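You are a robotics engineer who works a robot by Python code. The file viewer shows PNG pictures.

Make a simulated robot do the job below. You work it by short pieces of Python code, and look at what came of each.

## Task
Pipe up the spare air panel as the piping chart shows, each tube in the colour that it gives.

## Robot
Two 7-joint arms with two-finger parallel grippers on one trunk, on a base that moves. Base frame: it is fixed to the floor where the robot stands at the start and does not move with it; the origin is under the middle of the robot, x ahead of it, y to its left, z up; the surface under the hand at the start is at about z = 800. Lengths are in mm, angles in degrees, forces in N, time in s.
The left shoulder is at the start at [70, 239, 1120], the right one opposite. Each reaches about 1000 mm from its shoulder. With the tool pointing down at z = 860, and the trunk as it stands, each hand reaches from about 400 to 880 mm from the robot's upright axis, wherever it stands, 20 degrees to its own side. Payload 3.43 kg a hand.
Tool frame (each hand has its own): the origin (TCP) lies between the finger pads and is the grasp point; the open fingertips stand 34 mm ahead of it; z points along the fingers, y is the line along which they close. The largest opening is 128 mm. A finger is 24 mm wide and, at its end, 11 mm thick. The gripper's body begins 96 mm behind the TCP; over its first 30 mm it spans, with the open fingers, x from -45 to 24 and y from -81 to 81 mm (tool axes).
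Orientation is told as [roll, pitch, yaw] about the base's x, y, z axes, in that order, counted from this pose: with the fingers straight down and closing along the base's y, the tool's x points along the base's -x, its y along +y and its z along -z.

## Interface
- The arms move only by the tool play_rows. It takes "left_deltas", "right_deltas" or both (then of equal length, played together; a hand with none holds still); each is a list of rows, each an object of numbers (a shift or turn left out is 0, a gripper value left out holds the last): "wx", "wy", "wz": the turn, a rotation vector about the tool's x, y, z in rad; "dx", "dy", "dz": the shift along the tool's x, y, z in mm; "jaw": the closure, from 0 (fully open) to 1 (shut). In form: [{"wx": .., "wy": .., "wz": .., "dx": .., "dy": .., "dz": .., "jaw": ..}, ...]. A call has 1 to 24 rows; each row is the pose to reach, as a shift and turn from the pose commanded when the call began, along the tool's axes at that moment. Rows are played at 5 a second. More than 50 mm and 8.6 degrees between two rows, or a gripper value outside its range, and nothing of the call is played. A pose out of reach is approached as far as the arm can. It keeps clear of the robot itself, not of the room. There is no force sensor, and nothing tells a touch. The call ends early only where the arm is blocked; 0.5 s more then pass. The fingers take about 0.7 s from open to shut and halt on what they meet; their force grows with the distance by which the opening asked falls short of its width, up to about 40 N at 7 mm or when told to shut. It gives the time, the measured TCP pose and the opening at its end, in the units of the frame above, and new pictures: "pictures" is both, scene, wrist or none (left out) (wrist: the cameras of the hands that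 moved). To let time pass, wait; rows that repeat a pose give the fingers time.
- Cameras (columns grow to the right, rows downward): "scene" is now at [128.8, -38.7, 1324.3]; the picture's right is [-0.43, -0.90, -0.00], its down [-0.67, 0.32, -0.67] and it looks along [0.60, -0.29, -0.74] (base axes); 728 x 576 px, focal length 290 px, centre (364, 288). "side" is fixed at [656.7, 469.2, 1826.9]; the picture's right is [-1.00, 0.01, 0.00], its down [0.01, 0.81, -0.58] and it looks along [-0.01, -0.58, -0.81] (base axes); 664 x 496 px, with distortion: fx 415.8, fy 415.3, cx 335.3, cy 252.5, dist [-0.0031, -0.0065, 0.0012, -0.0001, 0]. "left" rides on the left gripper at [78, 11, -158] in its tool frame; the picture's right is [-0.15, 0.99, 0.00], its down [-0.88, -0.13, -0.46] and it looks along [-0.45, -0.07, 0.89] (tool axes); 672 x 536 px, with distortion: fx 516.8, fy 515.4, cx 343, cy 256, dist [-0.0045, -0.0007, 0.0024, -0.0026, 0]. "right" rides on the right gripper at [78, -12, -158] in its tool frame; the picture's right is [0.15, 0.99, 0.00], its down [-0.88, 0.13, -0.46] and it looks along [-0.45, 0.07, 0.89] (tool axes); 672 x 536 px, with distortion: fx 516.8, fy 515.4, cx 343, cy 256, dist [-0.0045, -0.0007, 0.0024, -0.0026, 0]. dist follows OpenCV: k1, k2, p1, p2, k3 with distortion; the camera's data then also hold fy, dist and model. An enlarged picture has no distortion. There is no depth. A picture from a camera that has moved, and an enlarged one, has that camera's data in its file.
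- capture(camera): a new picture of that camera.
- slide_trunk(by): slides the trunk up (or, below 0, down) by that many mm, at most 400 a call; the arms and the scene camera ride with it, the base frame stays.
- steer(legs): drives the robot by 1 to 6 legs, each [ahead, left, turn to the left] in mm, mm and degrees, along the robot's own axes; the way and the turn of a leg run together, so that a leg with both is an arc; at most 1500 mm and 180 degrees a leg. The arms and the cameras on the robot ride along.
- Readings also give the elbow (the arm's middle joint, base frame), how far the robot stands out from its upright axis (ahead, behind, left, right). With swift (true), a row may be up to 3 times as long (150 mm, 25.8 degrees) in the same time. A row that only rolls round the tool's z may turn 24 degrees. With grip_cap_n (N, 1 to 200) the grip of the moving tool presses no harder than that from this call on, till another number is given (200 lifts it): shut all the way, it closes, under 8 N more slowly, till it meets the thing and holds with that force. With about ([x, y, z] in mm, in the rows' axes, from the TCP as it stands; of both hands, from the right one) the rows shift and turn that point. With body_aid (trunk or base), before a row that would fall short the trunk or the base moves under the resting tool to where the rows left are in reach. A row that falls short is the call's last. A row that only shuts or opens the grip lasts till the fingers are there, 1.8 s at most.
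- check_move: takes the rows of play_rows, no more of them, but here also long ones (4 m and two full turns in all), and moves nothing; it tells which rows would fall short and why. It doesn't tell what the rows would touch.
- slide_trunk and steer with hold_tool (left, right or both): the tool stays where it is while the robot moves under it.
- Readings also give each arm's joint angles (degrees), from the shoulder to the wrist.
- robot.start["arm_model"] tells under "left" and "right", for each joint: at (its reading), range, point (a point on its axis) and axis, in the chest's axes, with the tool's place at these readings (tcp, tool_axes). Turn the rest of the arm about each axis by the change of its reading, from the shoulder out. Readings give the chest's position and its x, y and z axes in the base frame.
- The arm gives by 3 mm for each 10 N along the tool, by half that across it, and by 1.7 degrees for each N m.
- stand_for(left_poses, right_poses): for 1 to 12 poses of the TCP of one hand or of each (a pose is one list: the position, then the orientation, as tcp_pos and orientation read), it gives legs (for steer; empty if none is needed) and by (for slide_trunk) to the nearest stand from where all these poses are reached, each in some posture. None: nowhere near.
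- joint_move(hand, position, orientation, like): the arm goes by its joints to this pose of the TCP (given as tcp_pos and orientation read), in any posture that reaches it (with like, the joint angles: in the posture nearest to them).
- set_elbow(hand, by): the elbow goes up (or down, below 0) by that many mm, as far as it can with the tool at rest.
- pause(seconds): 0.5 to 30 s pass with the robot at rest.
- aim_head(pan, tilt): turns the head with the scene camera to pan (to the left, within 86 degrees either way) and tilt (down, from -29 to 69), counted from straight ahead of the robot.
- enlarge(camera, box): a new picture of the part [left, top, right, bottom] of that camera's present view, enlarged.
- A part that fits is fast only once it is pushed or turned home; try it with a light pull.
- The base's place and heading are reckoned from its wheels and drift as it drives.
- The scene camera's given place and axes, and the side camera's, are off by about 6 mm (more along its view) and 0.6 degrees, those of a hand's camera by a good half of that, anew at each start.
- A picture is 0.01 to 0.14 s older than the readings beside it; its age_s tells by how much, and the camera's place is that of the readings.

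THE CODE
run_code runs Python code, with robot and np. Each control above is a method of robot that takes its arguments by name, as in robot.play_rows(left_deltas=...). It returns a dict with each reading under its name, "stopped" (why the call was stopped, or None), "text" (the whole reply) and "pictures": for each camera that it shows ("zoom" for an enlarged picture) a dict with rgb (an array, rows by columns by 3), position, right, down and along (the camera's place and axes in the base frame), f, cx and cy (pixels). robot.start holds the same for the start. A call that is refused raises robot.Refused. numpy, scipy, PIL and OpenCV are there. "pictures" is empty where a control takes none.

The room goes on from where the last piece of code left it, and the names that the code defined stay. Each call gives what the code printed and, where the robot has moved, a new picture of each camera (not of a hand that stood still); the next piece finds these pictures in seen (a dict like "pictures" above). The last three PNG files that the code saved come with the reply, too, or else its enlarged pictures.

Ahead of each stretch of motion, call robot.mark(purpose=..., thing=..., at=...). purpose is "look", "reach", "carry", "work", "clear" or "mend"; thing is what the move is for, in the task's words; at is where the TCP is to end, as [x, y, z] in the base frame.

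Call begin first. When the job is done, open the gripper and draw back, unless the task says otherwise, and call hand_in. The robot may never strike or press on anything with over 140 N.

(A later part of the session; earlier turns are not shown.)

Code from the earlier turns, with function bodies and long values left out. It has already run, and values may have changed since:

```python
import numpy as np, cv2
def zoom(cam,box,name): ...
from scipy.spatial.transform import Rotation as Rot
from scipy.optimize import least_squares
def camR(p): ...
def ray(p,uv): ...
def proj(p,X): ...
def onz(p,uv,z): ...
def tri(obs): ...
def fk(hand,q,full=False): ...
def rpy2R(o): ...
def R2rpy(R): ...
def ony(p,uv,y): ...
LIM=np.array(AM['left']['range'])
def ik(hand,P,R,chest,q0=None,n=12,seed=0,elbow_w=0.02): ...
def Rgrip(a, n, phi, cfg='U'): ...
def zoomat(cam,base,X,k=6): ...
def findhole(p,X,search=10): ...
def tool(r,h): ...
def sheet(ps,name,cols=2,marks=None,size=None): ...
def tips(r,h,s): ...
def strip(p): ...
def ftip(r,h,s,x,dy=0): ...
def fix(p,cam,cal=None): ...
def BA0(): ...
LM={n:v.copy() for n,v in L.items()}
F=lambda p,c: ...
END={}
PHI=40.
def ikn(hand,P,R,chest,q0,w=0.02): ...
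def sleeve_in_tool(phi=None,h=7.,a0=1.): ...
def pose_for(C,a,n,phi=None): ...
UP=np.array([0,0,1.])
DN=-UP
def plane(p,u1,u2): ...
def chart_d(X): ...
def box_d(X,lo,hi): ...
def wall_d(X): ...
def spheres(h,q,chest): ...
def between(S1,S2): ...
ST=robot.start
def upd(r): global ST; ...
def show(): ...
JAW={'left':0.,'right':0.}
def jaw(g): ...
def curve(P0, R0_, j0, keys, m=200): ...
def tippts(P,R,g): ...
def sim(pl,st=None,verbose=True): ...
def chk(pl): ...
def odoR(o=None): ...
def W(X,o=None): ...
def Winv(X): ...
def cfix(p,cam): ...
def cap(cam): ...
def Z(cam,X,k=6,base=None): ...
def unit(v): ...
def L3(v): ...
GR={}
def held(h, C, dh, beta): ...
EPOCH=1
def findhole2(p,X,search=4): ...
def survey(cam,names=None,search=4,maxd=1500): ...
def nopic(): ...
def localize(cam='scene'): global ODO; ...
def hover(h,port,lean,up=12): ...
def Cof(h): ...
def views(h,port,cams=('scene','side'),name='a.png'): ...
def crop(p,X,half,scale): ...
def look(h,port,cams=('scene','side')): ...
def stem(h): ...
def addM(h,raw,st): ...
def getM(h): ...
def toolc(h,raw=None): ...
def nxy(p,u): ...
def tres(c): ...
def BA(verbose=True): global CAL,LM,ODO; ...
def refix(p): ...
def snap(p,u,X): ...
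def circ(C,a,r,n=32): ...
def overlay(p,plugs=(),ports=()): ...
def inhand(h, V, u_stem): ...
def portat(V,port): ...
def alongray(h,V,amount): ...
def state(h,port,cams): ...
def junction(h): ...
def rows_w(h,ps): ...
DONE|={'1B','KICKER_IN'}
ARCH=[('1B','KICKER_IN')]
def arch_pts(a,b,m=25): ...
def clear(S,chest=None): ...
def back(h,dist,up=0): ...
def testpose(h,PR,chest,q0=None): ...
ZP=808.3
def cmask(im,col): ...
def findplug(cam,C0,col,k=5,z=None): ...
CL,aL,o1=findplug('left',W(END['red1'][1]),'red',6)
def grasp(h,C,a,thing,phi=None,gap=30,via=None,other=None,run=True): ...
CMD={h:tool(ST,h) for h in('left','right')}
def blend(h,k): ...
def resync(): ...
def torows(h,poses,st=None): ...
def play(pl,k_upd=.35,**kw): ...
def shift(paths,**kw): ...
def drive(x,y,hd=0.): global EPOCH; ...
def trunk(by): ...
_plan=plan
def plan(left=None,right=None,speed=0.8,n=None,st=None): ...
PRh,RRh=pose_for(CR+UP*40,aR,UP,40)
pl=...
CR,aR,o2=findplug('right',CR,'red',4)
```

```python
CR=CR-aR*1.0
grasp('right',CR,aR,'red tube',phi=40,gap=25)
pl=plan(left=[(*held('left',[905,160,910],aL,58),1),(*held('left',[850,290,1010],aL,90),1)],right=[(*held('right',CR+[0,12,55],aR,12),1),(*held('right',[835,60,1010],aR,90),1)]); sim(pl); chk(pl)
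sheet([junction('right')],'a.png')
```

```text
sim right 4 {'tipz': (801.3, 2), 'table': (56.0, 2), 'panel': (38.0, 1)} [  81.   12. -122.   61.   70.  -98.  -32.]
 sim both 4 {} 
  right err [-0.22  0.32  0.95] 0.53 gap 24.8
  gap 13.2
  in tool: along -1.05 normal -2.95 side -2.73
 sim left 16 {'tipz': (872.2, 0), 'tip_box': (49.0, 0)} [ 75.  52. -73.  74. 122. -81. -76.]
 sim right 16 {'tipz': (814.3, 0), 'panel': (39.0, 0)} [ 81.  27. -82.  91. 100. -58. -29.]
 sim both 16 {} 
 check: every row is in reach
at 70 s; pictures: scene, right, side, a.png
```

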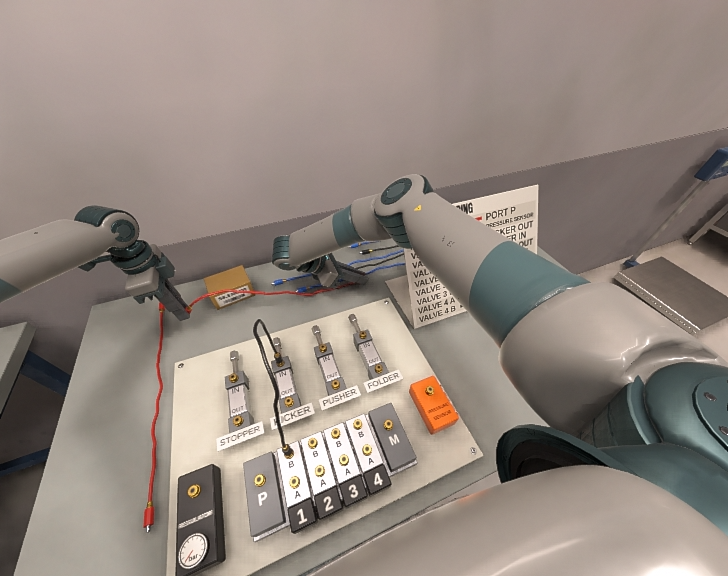

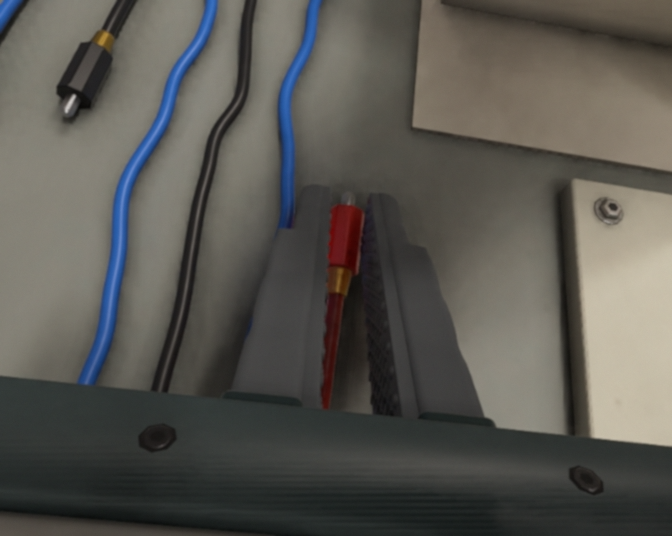

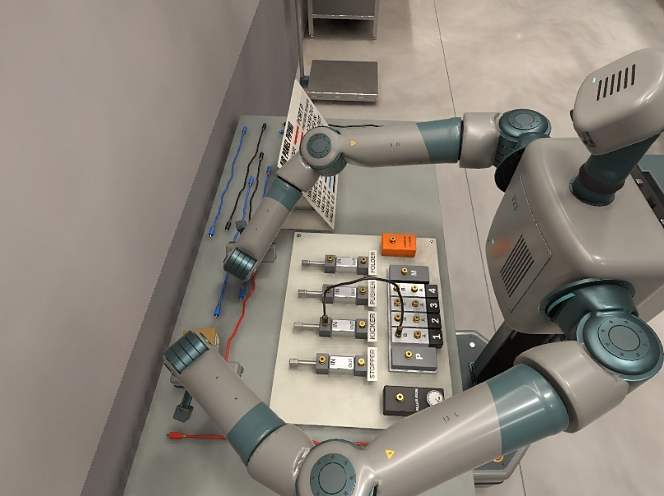

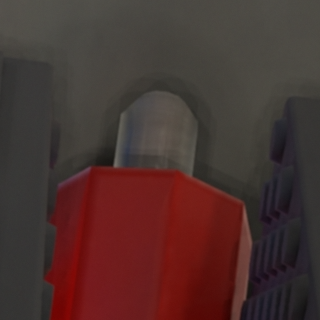

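```python
def simdrive(x,y,dz=0):
    ch0=np.array(ST['chest position']); b=np.array(ST['robot x, y, heading']); worst={}
    for t in np.linspace(0,1,12):
        ch=ch0+t*np.array([x-b[0],y-b[1],dz])
        for h in('left','right'):
            S=spheres(h,ST[h+'_joint angles'],ch); S=np.vstack([np.r_[ch+fk(h,ST[h+'_joint angles'])[0],45],S])
            for k,v in clear(S).items(): worst[(h,k)]=min(worst.get((h,k),1e9),v)
    print(' drive',{k:v for k,v in worst.items() if v<60}); return min(worst.values())
pl=plan(left=[(*held('left',[905,160,915],aL,58),1),(*held('left',[830,270,1080],aL,90),1)],right=[(*held('right',CR+[0,12,55],aR,12),1),(*held('right',[800,50,1080],aR,90),1)]); sim(pl)
robot.mark(purpose='carry',thing='red tube',at=L3(pl['left'][-1][0])); play(pl)
assert simdrive(-60,90)>15
drive(-60,90); localize()
def handview(h):
    P,R=toolc(h); s,a=sleeve_in_tool(GR[h]['phi']); X=P+R@s; return crop(Z(h,X,3.4),X,260,1)
def sceneview(h,cam='scene'):
    P,R=tool(ST,h); s,a=sleeve_in_tool(GR[h]['phi']); X=P+R@s; return crop(Z(cam,X),X,130,2)
HV={h:handview(h) for h in('left','right')}; SV={h:sceneview(h) for h in HV}
def nomplug(h,V):
    P,R=toolc(h,V['raw']); s,a=sleeve_in_tool(GR[h]['phi']); return (P+R@s,R@a)
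sheet([HV['left'],HV['right'],overlay(SV['left'],[nomplug('left',HV['left'])]),overlay(SV['right'],[nomplug('right',HV['right'])])],'a.png',2)
```

```text
sim left 16 {'tipz': (873.0, 0), 'tip_box': (49.0, 0)} [ 81.  54. -72.  81. 124. -82. -68.]
 sim right 16 {'tipz': (813.8, 0), 'panel': (39.0, 0)} [ 87.  31. -81.  99. 103. -60. -22.]
 sim both 16 {} 
  left err [2.11 1.71 1.18] 0.25 gap 13.6
  right err [ 0.05  0.92 -0.53] 0.18 gap 13.1
 drive {('right', '1B'): 47}
 base [-70.6, 90.7, -0.3]
 odo [-2.11  1.89  0.09] n 18 res max 0.18 med 0.06
at 77 s; pictures: scene, right, left, side, a.png
```

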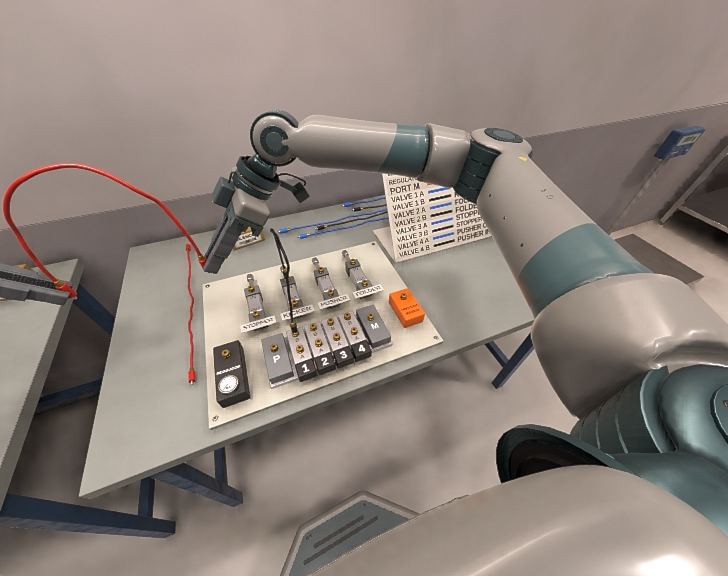

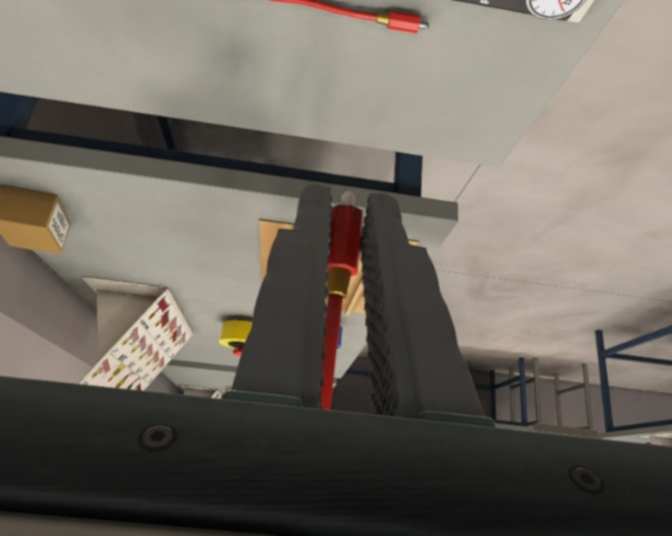

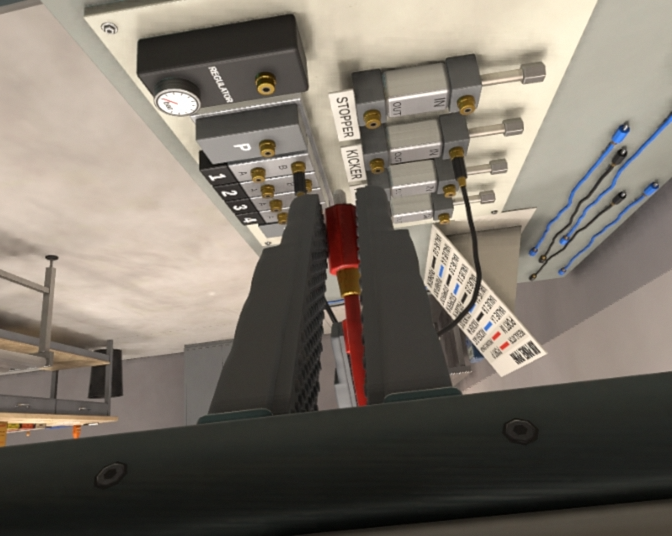

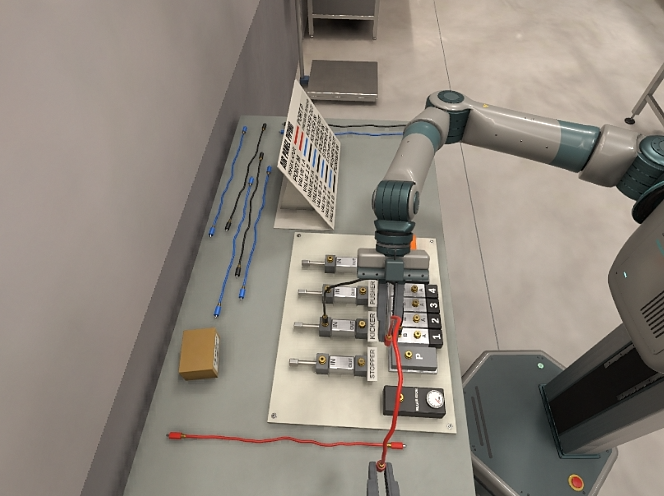

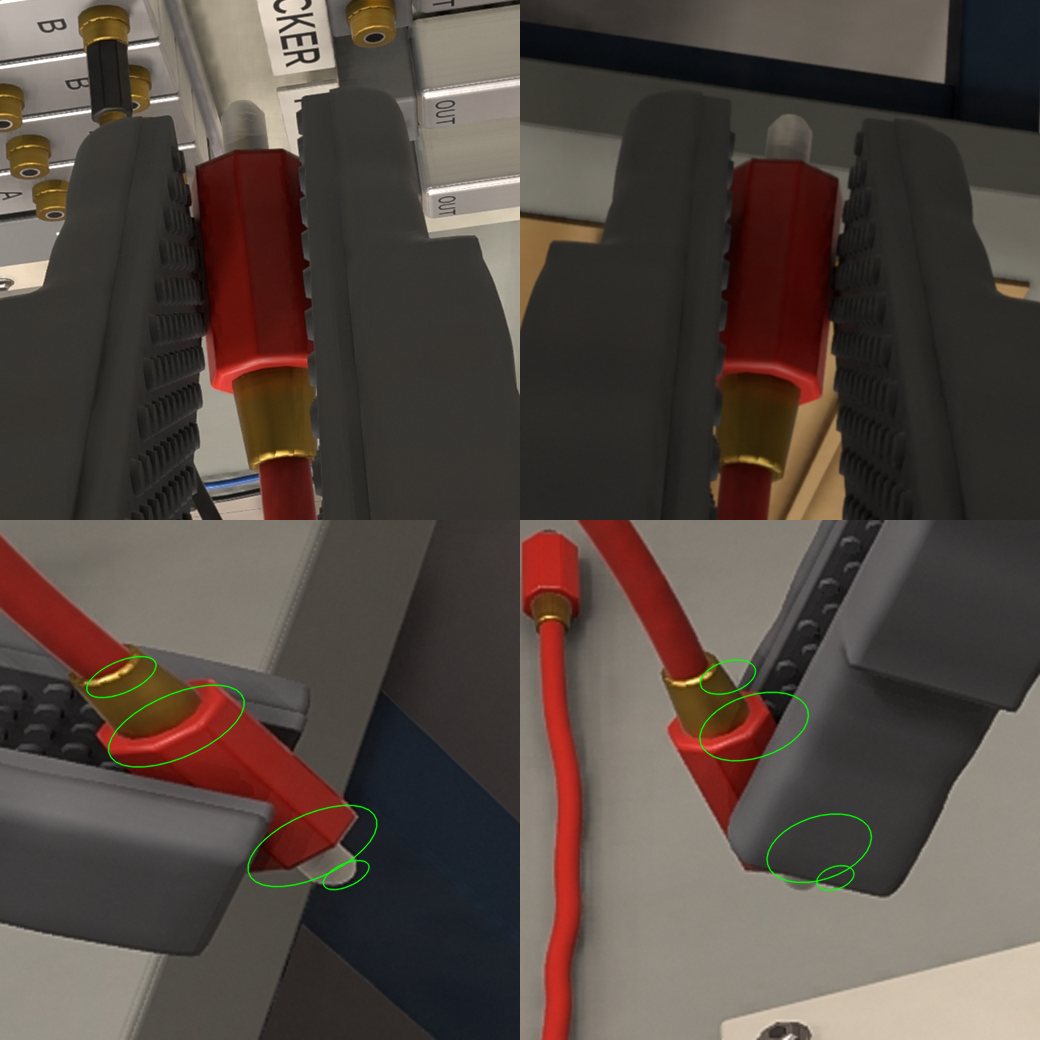

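```python
def toolavg(h,raw=None):
    P,R=toolc(h,raw); P2,R2=tool(ST,h); return (P+P2)/2,Rot.from_matrix([R,R2]).mean().as_matrix()
def intool(h,V):
    # the hand camera's picture expressed in the tool frame (free of reading noise)
    p,Rm=getM(h); q=dict(V); q['position']=p; q['right'],q['down'],q['along']=Rm; return fix(q,h)
def fithand(h,V,us,uf,others=(),dn=0.,sn=1.5):
    T=intool(h,V); P,R=toolavg(h,V['raw']); s,a=sleeve_in_tool(GR[h]['phi']); n=np.cross([0,1,0],a); Y=np.array([0,1.,0])
    def model(x):
        ax=unit(a+np.radians(x[3])*Y+np.radians(x[4])*n); C=s+x[0]*a+x[1]*Y+x[2]*n; return C,ax
    def f(x):
        C,ax=model(x); pts=np.array([C+19.7*ax,C-22.6*ax]); r=list(((proj(T,pts)-[us,uf])/T['f']*205/.2).ravel())
        for Vs,u1,u2 in others:
            Xw=P+x[5:8]+pts@R.T
            for X,u in zip(Xw,(u1,u2)):
                if u is not None: r+=list((proj(Vs,X)-u)/Vs['f']*np.linalg.norm(X-Vs['position'])/.5)
        return np.r_[r,x[1]/.6,(x[2]-dn)/sn,x[4]/1.5,x[5:8]/.9]
    sol=least_squares(f,np.zeros(8)); C,ax=model(sol.x); GR[h].update(s=C,ax=ax,stem=C+19.7*ax)
    print(h,'along,side,normal',sol.x[:3],'yaw,pitch',sol.x[3:5],'pose off',sol.x[5:],'res',np.abs(sol.fun).max().round(1))
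fithand('left',HV['left'],(243,119.5),(286,466),[(SV['left'],(338,346),(104,147))])
fithand('right',HV['right'],(269.5,134),(226,469),[(SV['right'],(278,352),(169,152))])
def over(h,X,lean):
    # plug upright with its stem shoulder at X
    R=Rgrip(DN,[lean[0],lean[1],0],GR[h]['phi']); aw=R@GR[h]['ax']; v=np.cross(aw,DN); R=Rot.from_rotvec(v).as_matrix()@R
    return np.array(X,float)-R@GR[h]['stem'],R
def above(h,port,lean,up): return over(h,W(LM[port])+UP*up,lean)
lnL=(0.0,1); lnR=(-1,-0.1)
pl=plan(left=[(*over('left',[530,270,1010],lnL),1),(*above('left','REG',lnL,45),1),(*above('left','REG',lnL,12),1)],
        right=[(*over('right',[490,110,1030],(-.8,-.6)),1),(*above('right','P',lnR,45),1),(*above('right','P',lnR,12),1)]); sim(pl); chk(pl); nopic()
```

```text
left along,side,normal [-2.74  0.21  2.36] yaw,pitch [-0.58 -0.57] pose off [-0.09 -1.03 -0.65] res 2.6
right along,side,normal [-1.79 -0.66 -2.7 ] yaw,pitch [1.23 0.78] pose off [-0.18  1.64  0.02] res 1.8
 sim left 15 {'tipz': (877.2, 14), 'tip_panel': (13.0, 14)} [ 64.  48. -80. 105. 100. -51. -46.]
 sim right 15 {'lim': (7.0, 9), 'tipz': (878.8, 14), 'tip_panel': (14.0, 14)} [  70.   19. -100.  130.   26. -102.  102.]
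 sim both 15 {} 
 check: every row is in reach
at 77 s; pictures: scene, side, n.png
```

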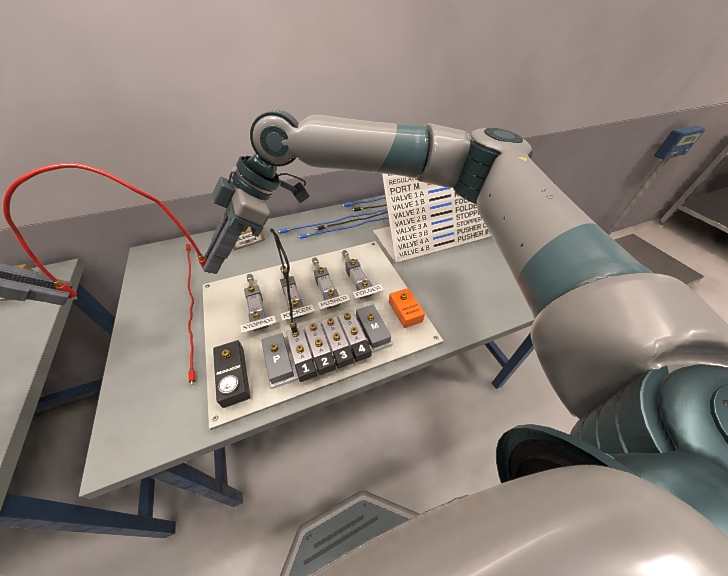

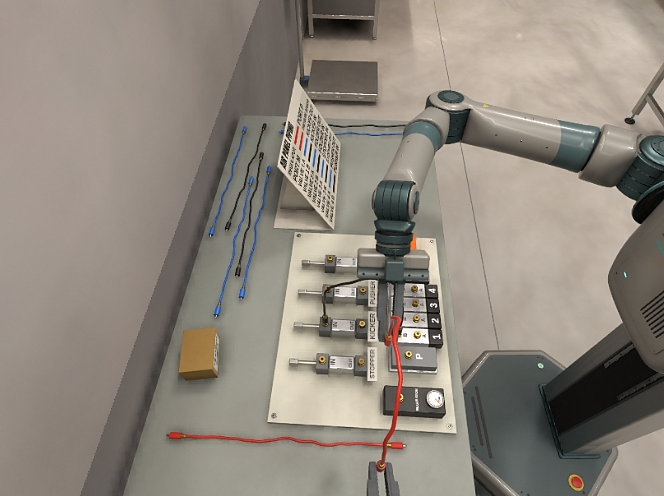

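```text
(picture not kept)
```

```python
robot.mark(purpose='carry',thing='red tube to REGULATOR and PORT P',at=L3(pl['left'][-1][0])); play(pl)
AL={}
def align(h,port,cams=('scene','side')):
    X=W(LM[port]); V=crop(Z(h,X+UP*8,6),X+UP*8,200,1); P,R=toolavg(h,V['raw'])
    T=intool(h,V); Vw=dict(V); Vw['position']=P+R@T['position']
    for k in('right','down','along'): Vw[k]=R@T[k]
    f=findhole2(Vw,X,7); sh_=np.zeros(3)
    if f is not None: sh_=X-snap(Vw,f[1],X)
    else: print('  port not seen by',h)
    Vw['position']=Vw['position']+sh_; S=P+sh_+R@GR[h]['stem']; aw=R@GR[h]['ax']
    AL[h]=dict(S=S,aw=aw,X=X,ray=unit(S-Vw['position']),V={},cmd=CMD[h][0]+CMD[h][1]@GR[h]['stem'])
    print(h,'port-stem',X-S,'tilt',np.degrees(aw[:2]),'seen-vs-reading',sh_,'port-cmd',X-AL[h]['cmd'])
    out=[overlay(Vw,[(S-19.7*aw,aw)],[X])]
    for c in cams:
        v=crop(Z(c,X+UP*28),X+UP*28,67,3); AL[h]['V'][c]=v; out.append(overlay(v,[(S-19.7*aw,aw)],[X])); print('   ',c,'ring at',proj(v,S-42.3*aw).round())
    return out
def ring(h,c,u):
    A=AL[h]; v=A['V'][c]; s=least_squares(lambda t:np.r_[(proj(v,A['S']+t[0]*A['ray']-42.3*A['aw'])-u)/v['f']*np.linalg.norm(A['S']-v['position'])/.5,t[0]/2.5],[0.])
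    A['S']=A['S']+s.x[0]*A['ray']; print(h,'along ray',s.x[0].round(2),'res',s.fun[:2]*.5,'port-stem',A['X']-A['S'])
    R=CMD[h][1]; GR[h]['stem']=GR[h]['stem']+0.7*s.x[0]*(R.T@A['ray'])
sheet(align('left','REG')+align('right','P'),'a.png',3)
```

```text
left err [-2.07  1.08  0.9 ] 0.16 gap 13.6
  right err [ 1.13 -2.67 -0.35] 0.21 gap 13.1
left port-stem [  2.31  -1.32 -12.89] tilt [-0.04 -0.08] seen-vs-reading [-0.14 -0.21  0.39] port-cmd [  0.76  -0.36 -12.33]
    scene ring at [112. 104.]
    side ring at [254. 144.]
right port-stem [ -0.66   0.32 -11.4 ] tilt [-0.18 -0.09] seen-vs-reading [-0.38  1.58 -0.21] port-cmd [ -0.36   0.97 -11.85]
    scene ring at [156.  84.]
    side ring at [226. 122.]
at 81 s; pictures: scene, right, left, side, a.png
```

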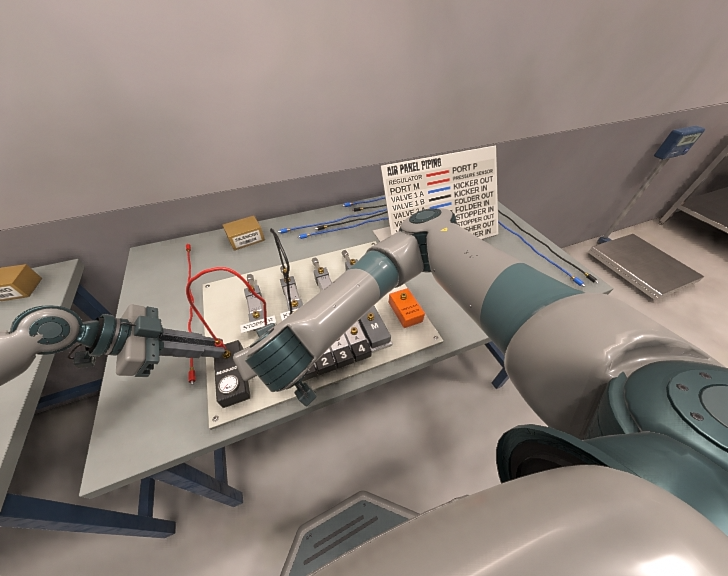

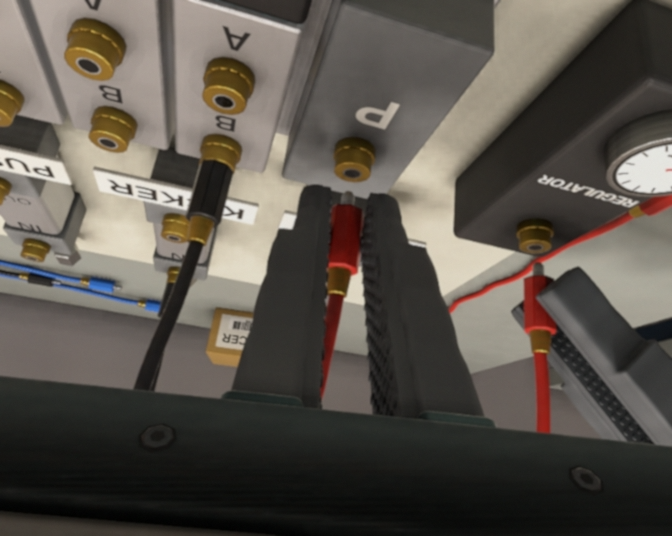

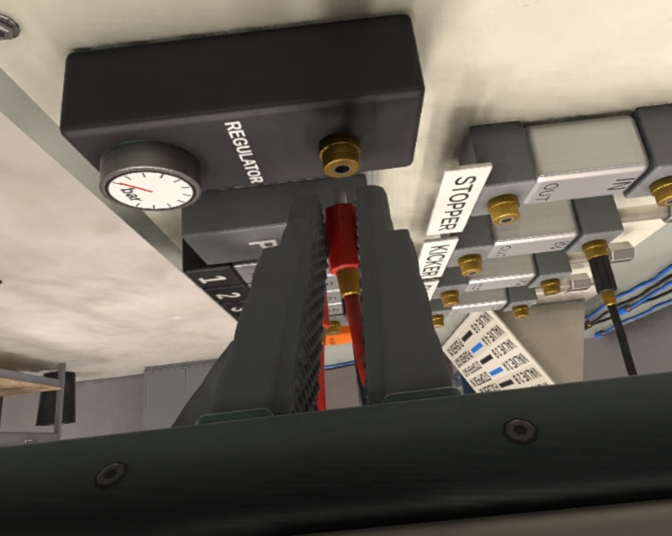

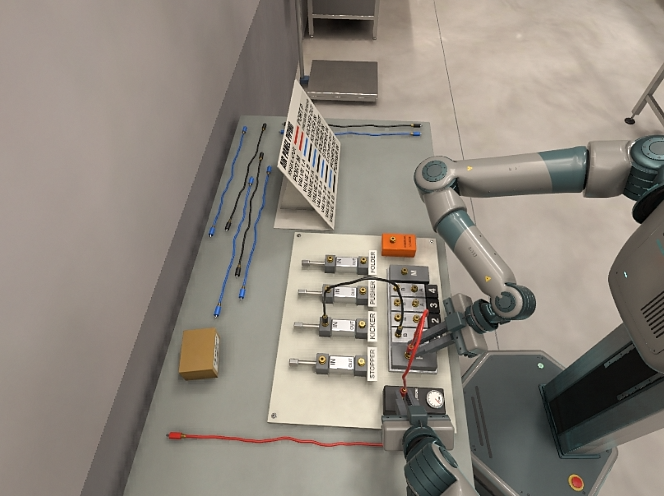

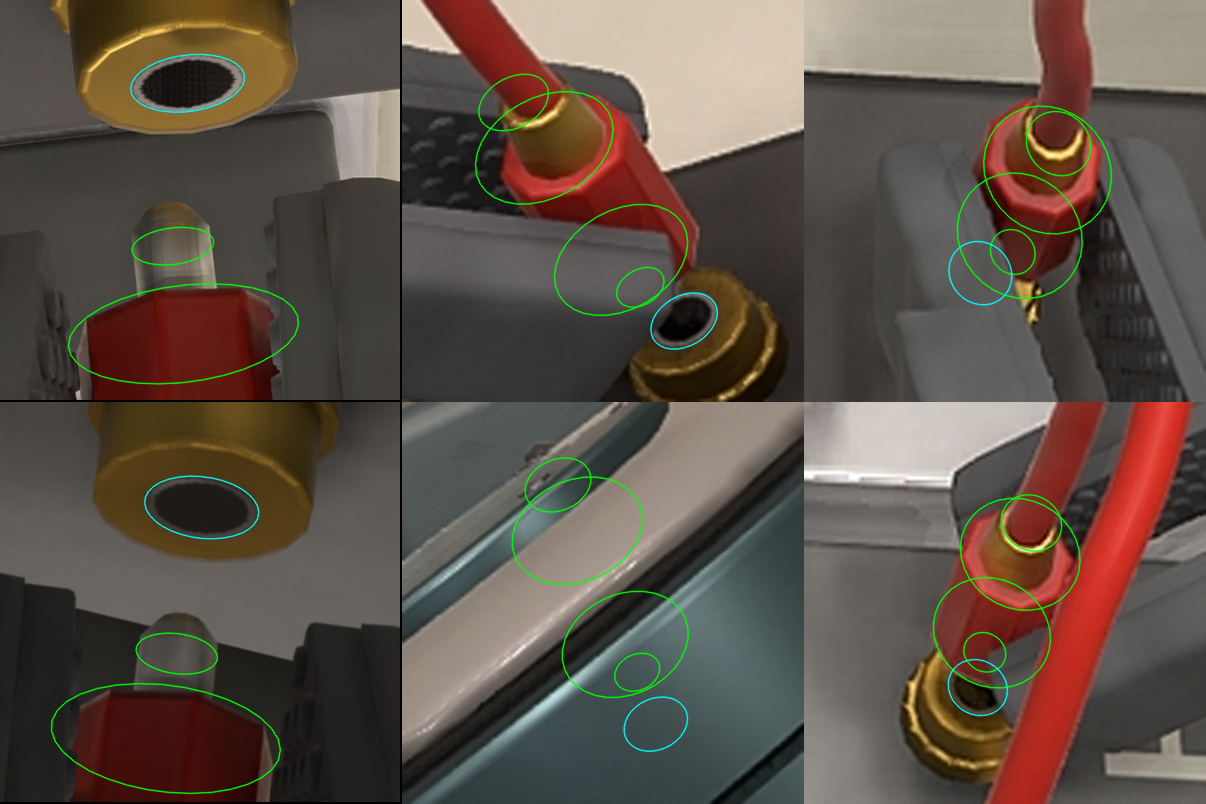

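```python
S0L=AL['left']['S'].copy(); S0R=AL['right']['S'].copy()
ring('left','scene',(133,105)); ring('right','side',(225,126))
def lower(hs,up=5.):
    ps={}
    for h in hs:
        A=AL[h]; cm=CMD[h][0]+CMD[h][1]@GR[h]['stem']; d_=A['X']+UP*up-(0.5*A['S']+0.5*cm); ps[h]=[d_*[.9,.9,.55],d_,d_,d_]; print(' lower',h,d_)
    shift(ps)
lower(['left','right'])
sheet(align('left','REG',('scene',))+align('right','P',('side',)),'a.png',4)
```

```text
left along ray 2.14 res [-0.08 -0.31] port-stem [  2.45   0.6  -11.95]
right along ray 0.37 res [-0.16 -0.48] port-stem [ -0.98   0.27 -11.22]
 lower left [ 1.65  0.79 -6.81]
 lower right [-0.78  0.6  -6.47]
left port-stem [-0.21  0.35 -5.56] tilt [-0.04  0.09] seen-vs-reading [-0.24  0.    0.03] port-cmd [-0.8   0.19 -4.86]
    scene ring at [147. 115.]
right port-stem [ 0.81 -0.7  -4.88] tilt [-0.25 -0.09] seen-vs-reading [-0.1   1.21  0.14] port-cmd [ 0.2   0.33 -5.25]
    side ring at [231. 149.]
at 82 s; pictures: scene, right, left, side, a.png
```

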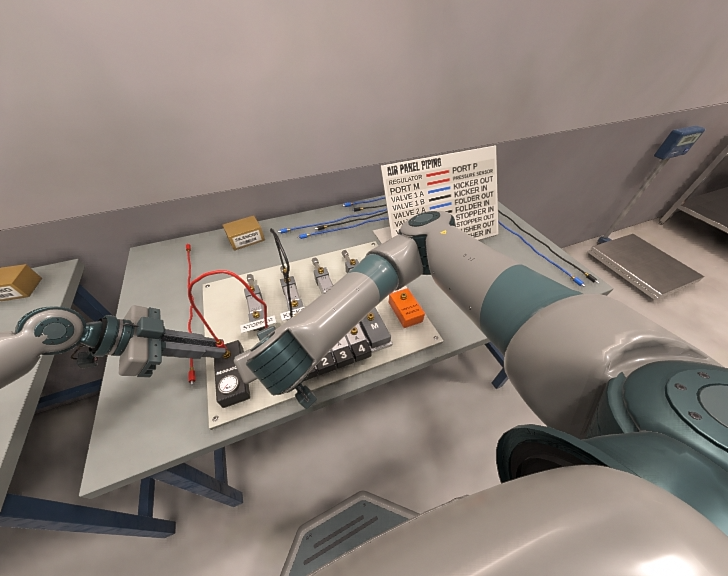

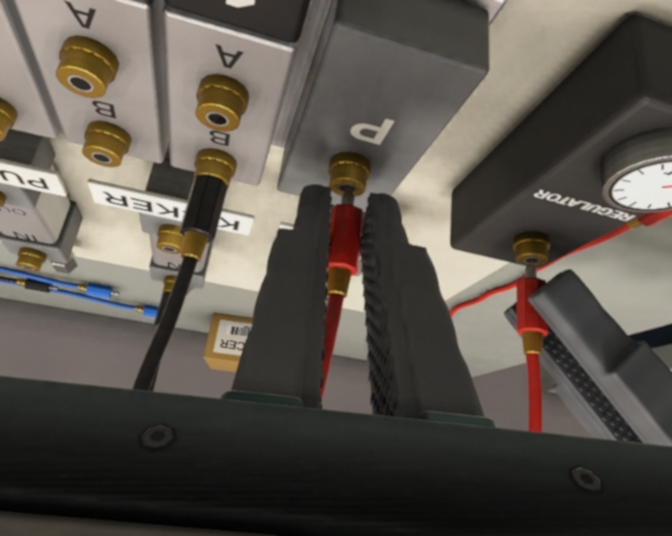

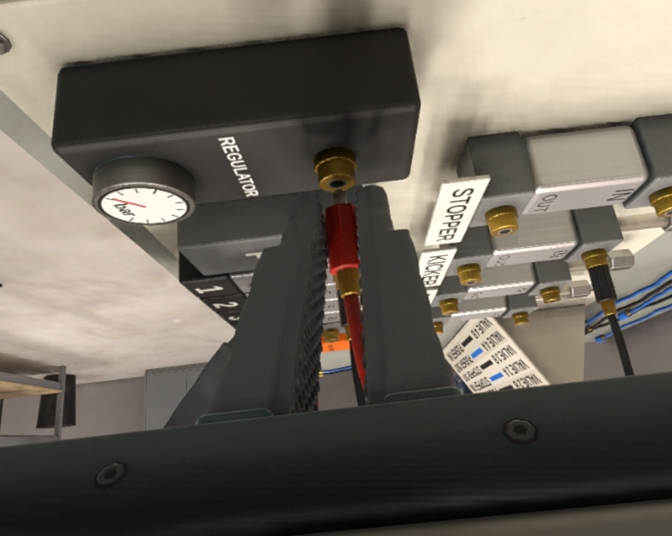

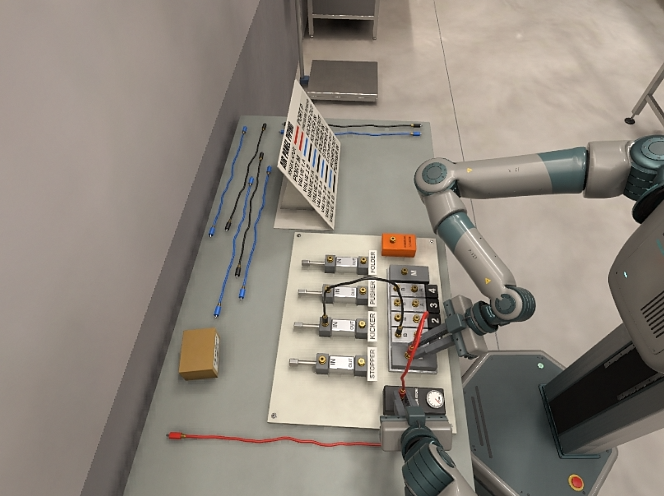

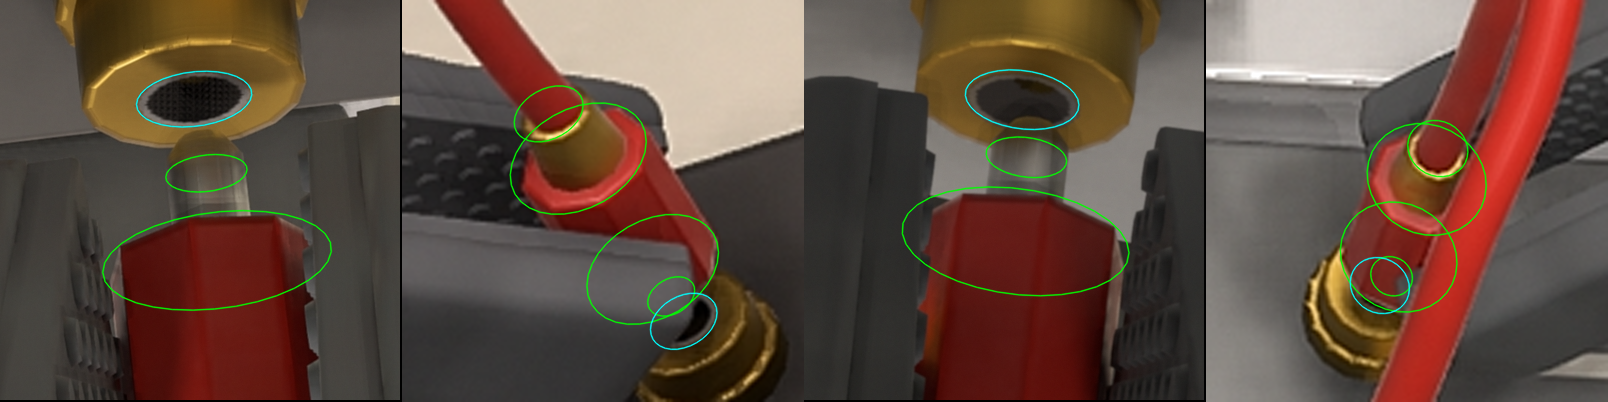

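```python
def seat(hs,thing,extra=9.):
    ps={}
    for h in hs:
        A=AL[h]; cm=CMD[h][0]+CMD[h][1]@GR[h]['stem']; d_=A['X']-(0.6*A['S']+0.4*cm); l=d_*[1,1,0]; z=d_[2]-6.7
        ps[h]=[l+UP*z*.2,l+UP*z*.5,l+UP*z*.85,l+UP*(z-extra*.4),l+UP*(z-extra),l+UP*(z-extra),l+UP*(z-extra),l+UP*(z-3),l+UP*(z-1)]; print(' seat',h,l,round(z,1))
    robot.mark(purpose='work',thing=thing,at=L3(CMD[hs[0]][0]+ps[hs[0]][-1])); shift(ps)
    for h in hs: print(h,'measured-cmd',tool(ST,h)[0]-CMD[h][0],ST[h+'_finger_gap'])
    return [junction(h) for h in hs]
sheet(seat(['left','right'],'red tube into REGULATOR and PORT P'),'a.png',2)
```

```text
seat left [-0.44  0.29 -0.  ] -12.0
 seat right [ 0.57 -0.28 -0.  ] -11.7
left measured-cmd [1.05 0.32 3.07] 13.6
right measured-cmd [-0.05 -1.05  0.87] 13.1
at 84 s; pictures: scene, right, left, side, a.png
```

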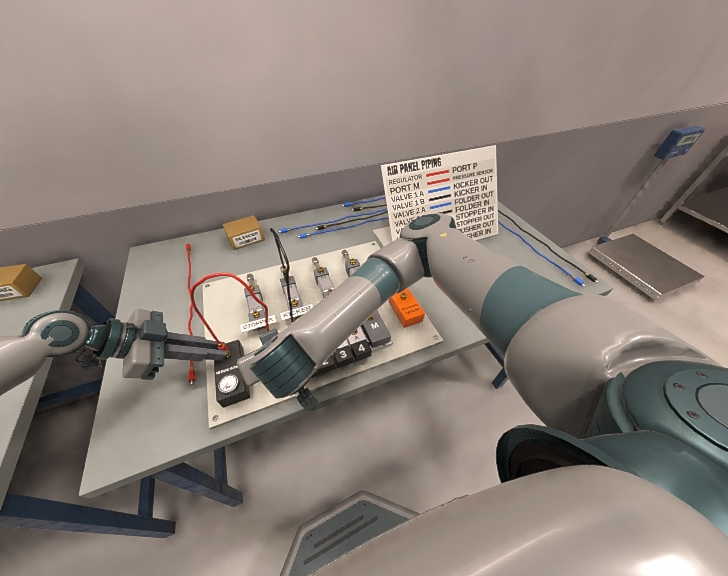

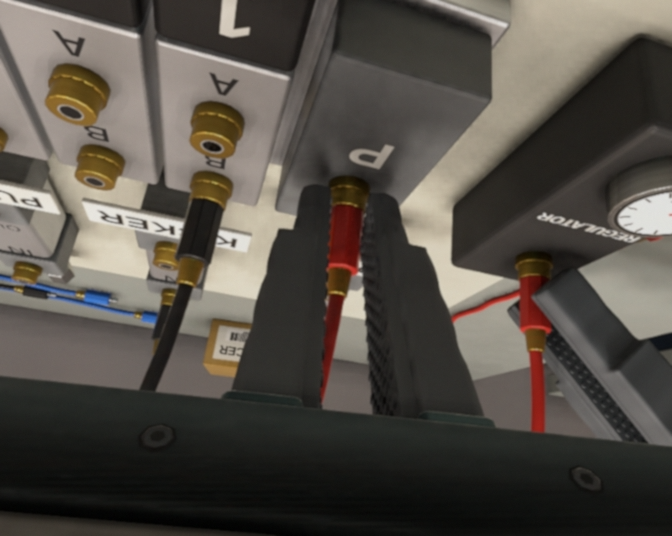

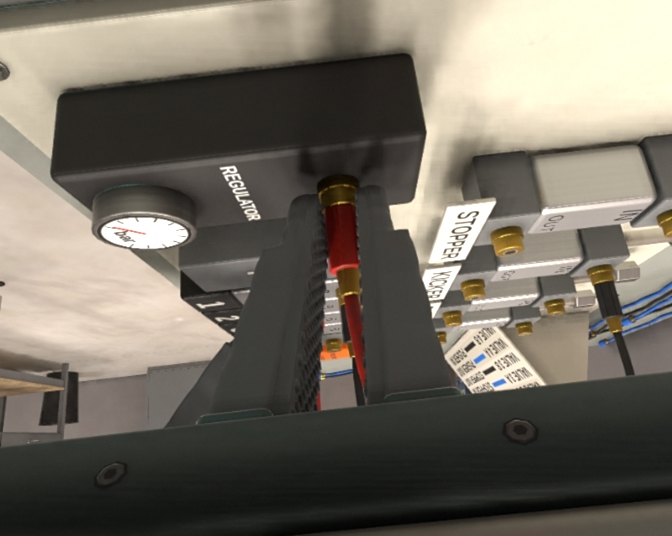

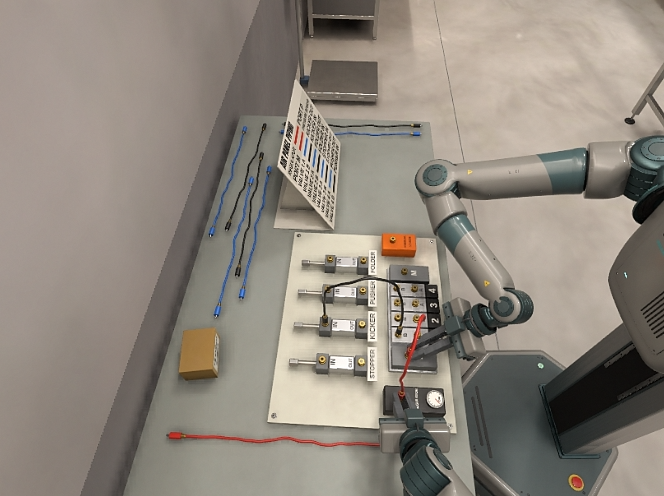

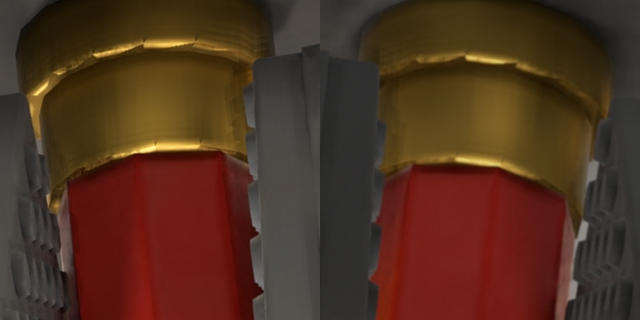

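```python
def release(hs,thing,gap=30):
    robot.mark(purpose='clear',thing=thing,at=L3(CMD[hs[0]][0])); shift({h:[[0,0,0,jaw(gap)]] for h in hs})
    for h in hs: blend(h,.4)
    return [junction(h) for h in hs]
js=release(['left','right'],'red tube'); sheet(js,'a.png',2)
DONE|={'REG','P'}; ARCH.append(('REG','P'))
for t,chs in [('blue3',[(190,-330,1240),(210,-280,1240)]),('black2',[(210,-380,1240),(230,-330,1240)]),('blue2',[(230,-330,1240),(260,-300,1240)])]:
    dd=unit(END[t][1]-END[t][0])
    for ch in chs: testpose('left',pose_for(END[t][1],dd,UP,40),ch)
```

```text
left [ 190. -330. 1240.] err 0.0 [  75.   -1. -110.   45.   58. -103.  -43.] elb [ 667. -125. 1120.] {'chart': 55, 'table': 56, 'panel': 62, '1B': 65}
left [ 210. -280. 1240.] err 0.0 [  75.   -5. -111.   44.   61. -105.  -40.] elb [ 683. -109. 1120.] {'chart': 58, 'table': 56, 'panel': 62, '1B': 56}
left [ 210. -380. 1240.] err 0.0 [  73.   -5. -106.   38.   55. -104.  -45.] elb [ 680. -205. 1108.] {'chart': 11, 'wall': 62, 'table': 56}
left [ 230. -330. 1240.] err 0.0 [  72.   -9. -106.   36.   55. -106.  -43.] elb [ 692. -190. 1106.] {'chart': 17, 'wall': 62, 'table': 56}
left [ 230. -330. 1240.] err 0.0 [  74.    4. -107.   44.   54. -100.  -47.] elb [ 708.  -90. 1116.] {'wall': 37, 'table': 56, '1B': 50}
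left [ 260. -300. 1240.] err 0.0 [  77.    4. -113.   53.   62. -102.  -39.] elb [ 743.  -61. 1133.] {'wall': 37, 'table': 56, '1B': 47}
at 85 s; pictures: scene, right, left, side, a.png
```

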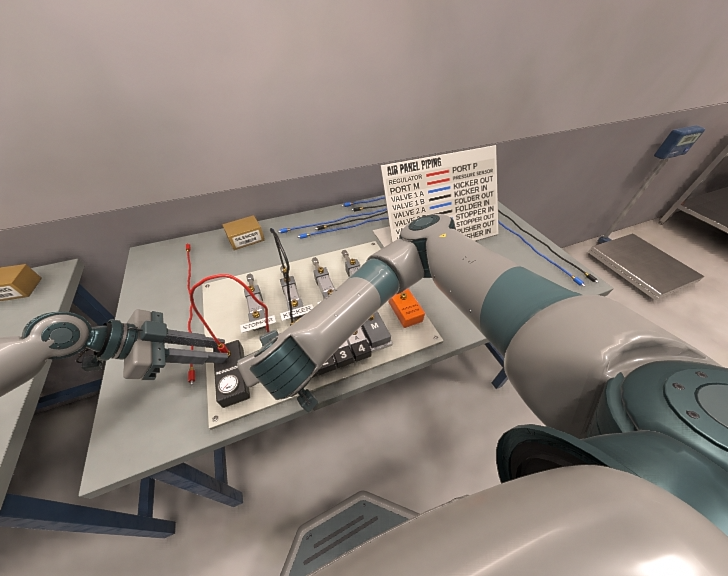

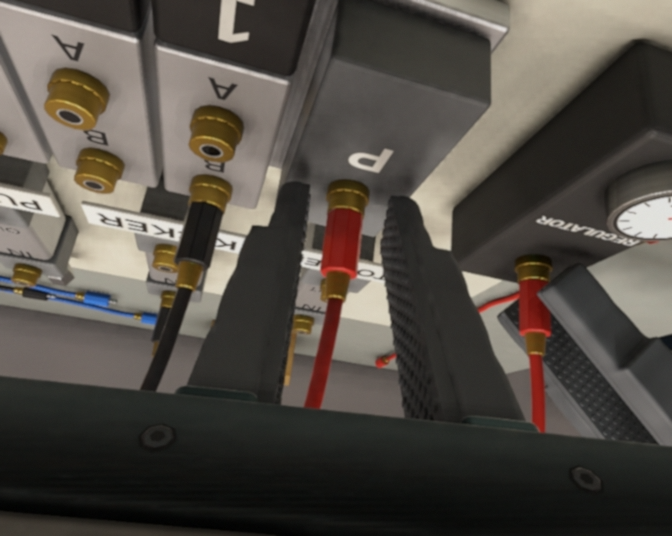

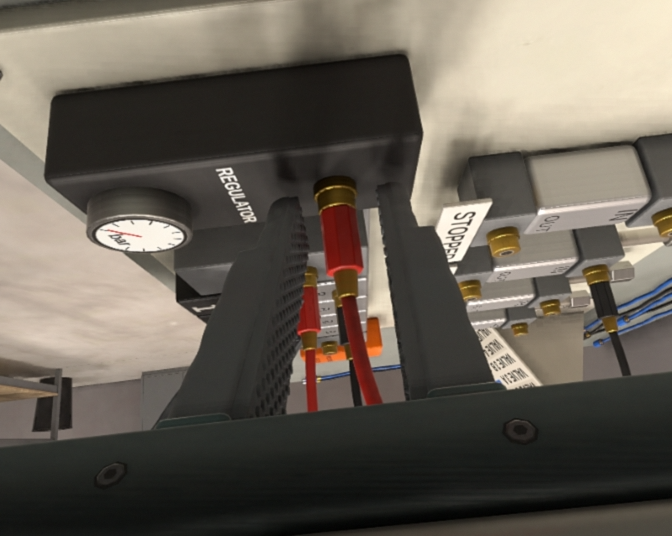

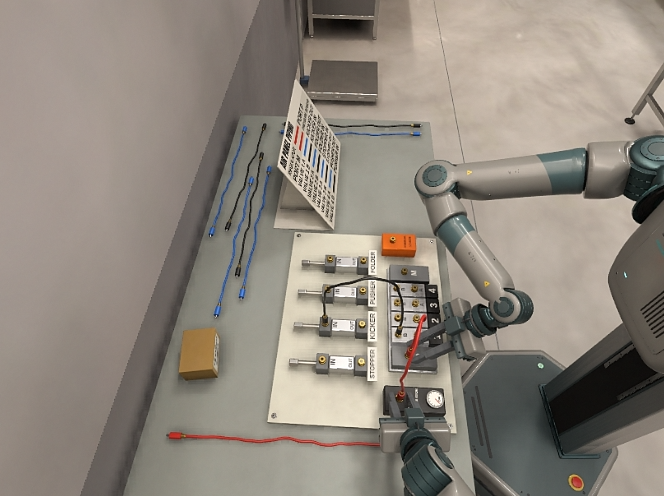

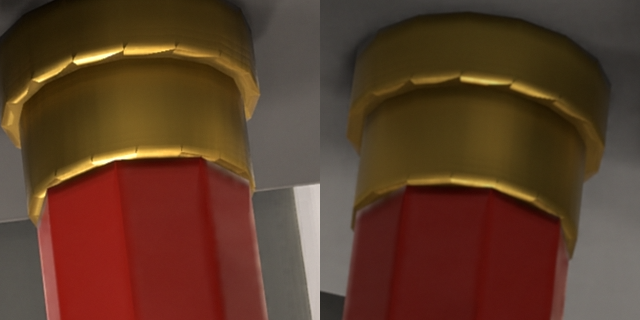

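```python
def sim(pl,st=None,verbose=True):
    st=st or ST; chest=np.array(st['chest position'],float); q={h:np.array(st[h+'_joint angles'],float) for h in('left','right')}
    N=len(next(iter(pl.values()))); worst={}
    for i in range(N):
        S={}
        for h in q:
            if h in pl:
                P,R,J=pl[h][i]; e,q[h]=ikn(h,P,R,chest,q[h],w=0.3); g=max(128*(1-J),14); T=tippts(P,R,g)
                c={'ikerr':-round(e),'lim':int(np.minimum(q[h]-LIM[:,0],LIM[:,1]-q[h]).min()),'tipz':round(T[:,2].min(),1),'tip_panel':int(box_d(T,(380,-310,800),(770,215,864)).min()),'tip_box':int(box_d(T,(945,0,800),(1036,117,860)).min()),'tip_wall':int(wall_d(T).min())}
                Fg=np.array([P+R@np.array([0,s*(g/2+8),z]) for s in(1,-1) for z in(24,4,-16,-36,-56,-76)]); c['tip_chart']=int(chart_d(Fg).min()-14)
                for a,b in ARCH: c['f_'+a]=int(np.linalg.norm(Fg[:,None]-arch_pts(a,b,40)[None],axis=2).min()-15)
            S[h]=spheres(h,q[h],chest)
            if h in pl:
                c.update(clear(S[h],chest))
                for k,v in c.items(): worst[(h,k)]=min(worst.get((h,k),(1e9,0)),(v,i))
        worst[('both','gap')]=min(worst.get(('both','gap'),(1e9,0)),(between(S['left'],S['right']),i))
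    if verbose:
        for h in list(pl)+['both']:
            dct={k:(float(v[0]),v[1]) for (hh,k),v in worst.items() if hh==h and ((k=='tipz' and v[0]<830) or (k=='ikerr' and v[0]<-2) or (k=='lim' and v[0]<6) or (k not in('ikerr','lim','tipz') and v[0]<35))}
            if h!='both' or dct: print(' sim',h,N,dct, q[h].round() if h in q else '')
    return worst
def vert(h,P,dh,tilt=0):
    # tool pointing down, camera side toward dh, fingers tilted toward dh
    return np.array(P,float),Rgrip([dh[0],dh[1],0],UP,90-tilt)
dB=unit(END['blue3'][1]-END['blue3'][0])
pl=plan(left=[(*back('left',50),jaw(34)),(*vert('left',[580,300,1010],dB,-15),None),(*vert('left',[640,262,1000],dB,10),None)],
        right=[(*back('right',60),jaw(34)),(np.array([400,-60,1060.]),Rgrip(DN,(-.8,-.6,0),32),None),(*vert('right',[590,-200,1140],-dB,0),None)]); sim(pl); chk(pl); nopic()
```

```text
sim left 17 {'tip_panel': (3.0, 0), 'f_REG': (13.0, 0)} [ 93.  22. -98.  76.  88. -91. -41.]
 sim right 17 {'ikerr': (-25.0, 5), 'lim': (1.0, 3), 'tip_panel': (6.0, 0), 'f_REG': (18.0, 0)} [105.  43. -95.  87. 101. -96. -42.]
 check: right hand would fall short: row 5, 6, 7, 8, 9, 10 (row 5: joint 4 at its end (1 is at the shoulder); short by 30.0 mm and 5.0 degrees; another posture of the arm reaches the last pose; with body_aid the robot looks for a place from which the rows are in reach)
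at 85 s; pictures: scene, side, n.png
```

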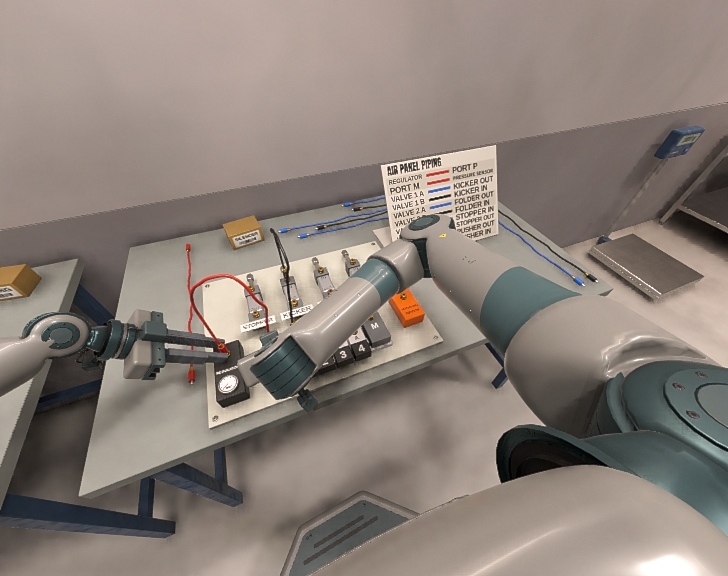

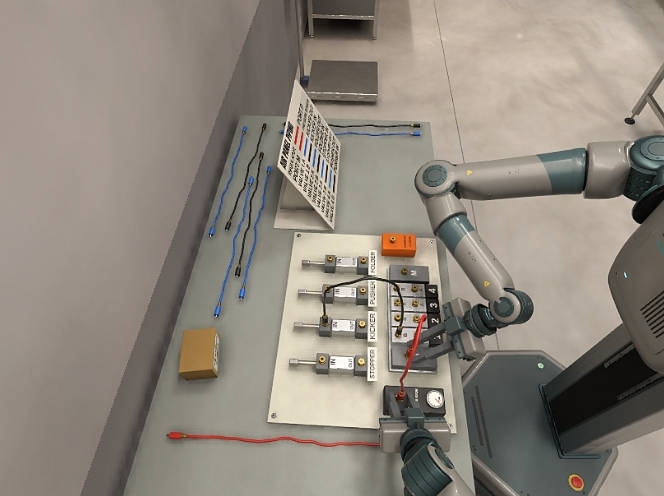

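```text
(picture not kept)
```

```python
def lean(P,dh,ang): return np.array(P,float),Rgrip(DN,[dh[0],dh[1],0],ang)
pl=plan(left=[(*back('left',45),jaw(34)),(*vert('left',[545,285,970],dB,-22),None),(*vert('left',[600,290,1000],dB,-5),None),(*vert('left',[640,262,1000],dB,10),None)],
        right=[(*back('right',40),jaw(34)),(*lean([405,25,955],(-1,-.3),20),None),(*lean([450,-115,1010],(-.6,-.8),10),None),(*vert('right',[590,-200,1140],-dB,0),None)]); w=sim(pl); r=chk(pl)
def ok(r): return 'every row is in reach' in r['text']
assert ok(r)
robot.mark(purpose='clear',thing='red tube',at=L3(pl['left'][-1][0])); play(pl)
assert simdrive(200,-320)>10
robot.mark(purpose='reach',thing='blue tube',at=L3(pl['left'][-1][0]+[270,-410,0])); drive(200,-320); localize(); show()
CL,aL,o1=findplug('left',W(END['blue3'][1]),'blue',6); sheet([o1],'a.png',size=.6)
```

```text
sim left 18 {'tip_panel': (6.0, 0), 'f_REG': (14.0, 0)} [ 93.  22. -98.  76.  88. -91. -41.]
 sim right 18 {'tip_panel': (6.0, 0), 'f_REG': (17.0, 0)} [102.  43. -90.  87.  99. -98. -41.]
 check: every row is in reach
  left err [ 0.4 -0.2 -1.2] 0.04 gap 34.5
  right err [-3.3  0.8  0.2] 0.26 gap 34.6
 drive {('left', '1B'): 52, ('left', 'REG'): 58, ('right', 'chart'): 35}
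 base [204.1, -321.6, 0.2]
 odo [ 2.46 -3.77  0.1 ] n 10 res max 0.2 med 0.07
left [ 913.9 -145.9 1000.6] [  0.   10.  -93.5] gap 34.5 q [ 91.  24. -96.  78.  86. -92. -40.] elb [ 680.   64. 1263.]
right [ 865.6 -606.6 1142.9] [-0.1  0.2 86.2] gap 34.6 q [  99.   42.  -85.   89.   96. -101.  -39.] elb [ 612. -829. 1311.]
base [204.1, -321.6, 0.2] chest [212.9, -324.8, 1258.4] t 92.9
  left plug [ 914.79 -134.59  808.3 ] a [0.08 1.   0.  ] d 18.2 area 389 off [-1.59 -0.43  0.3 ]
at 93 s; pictures: scene, right, left, side, a.png
```

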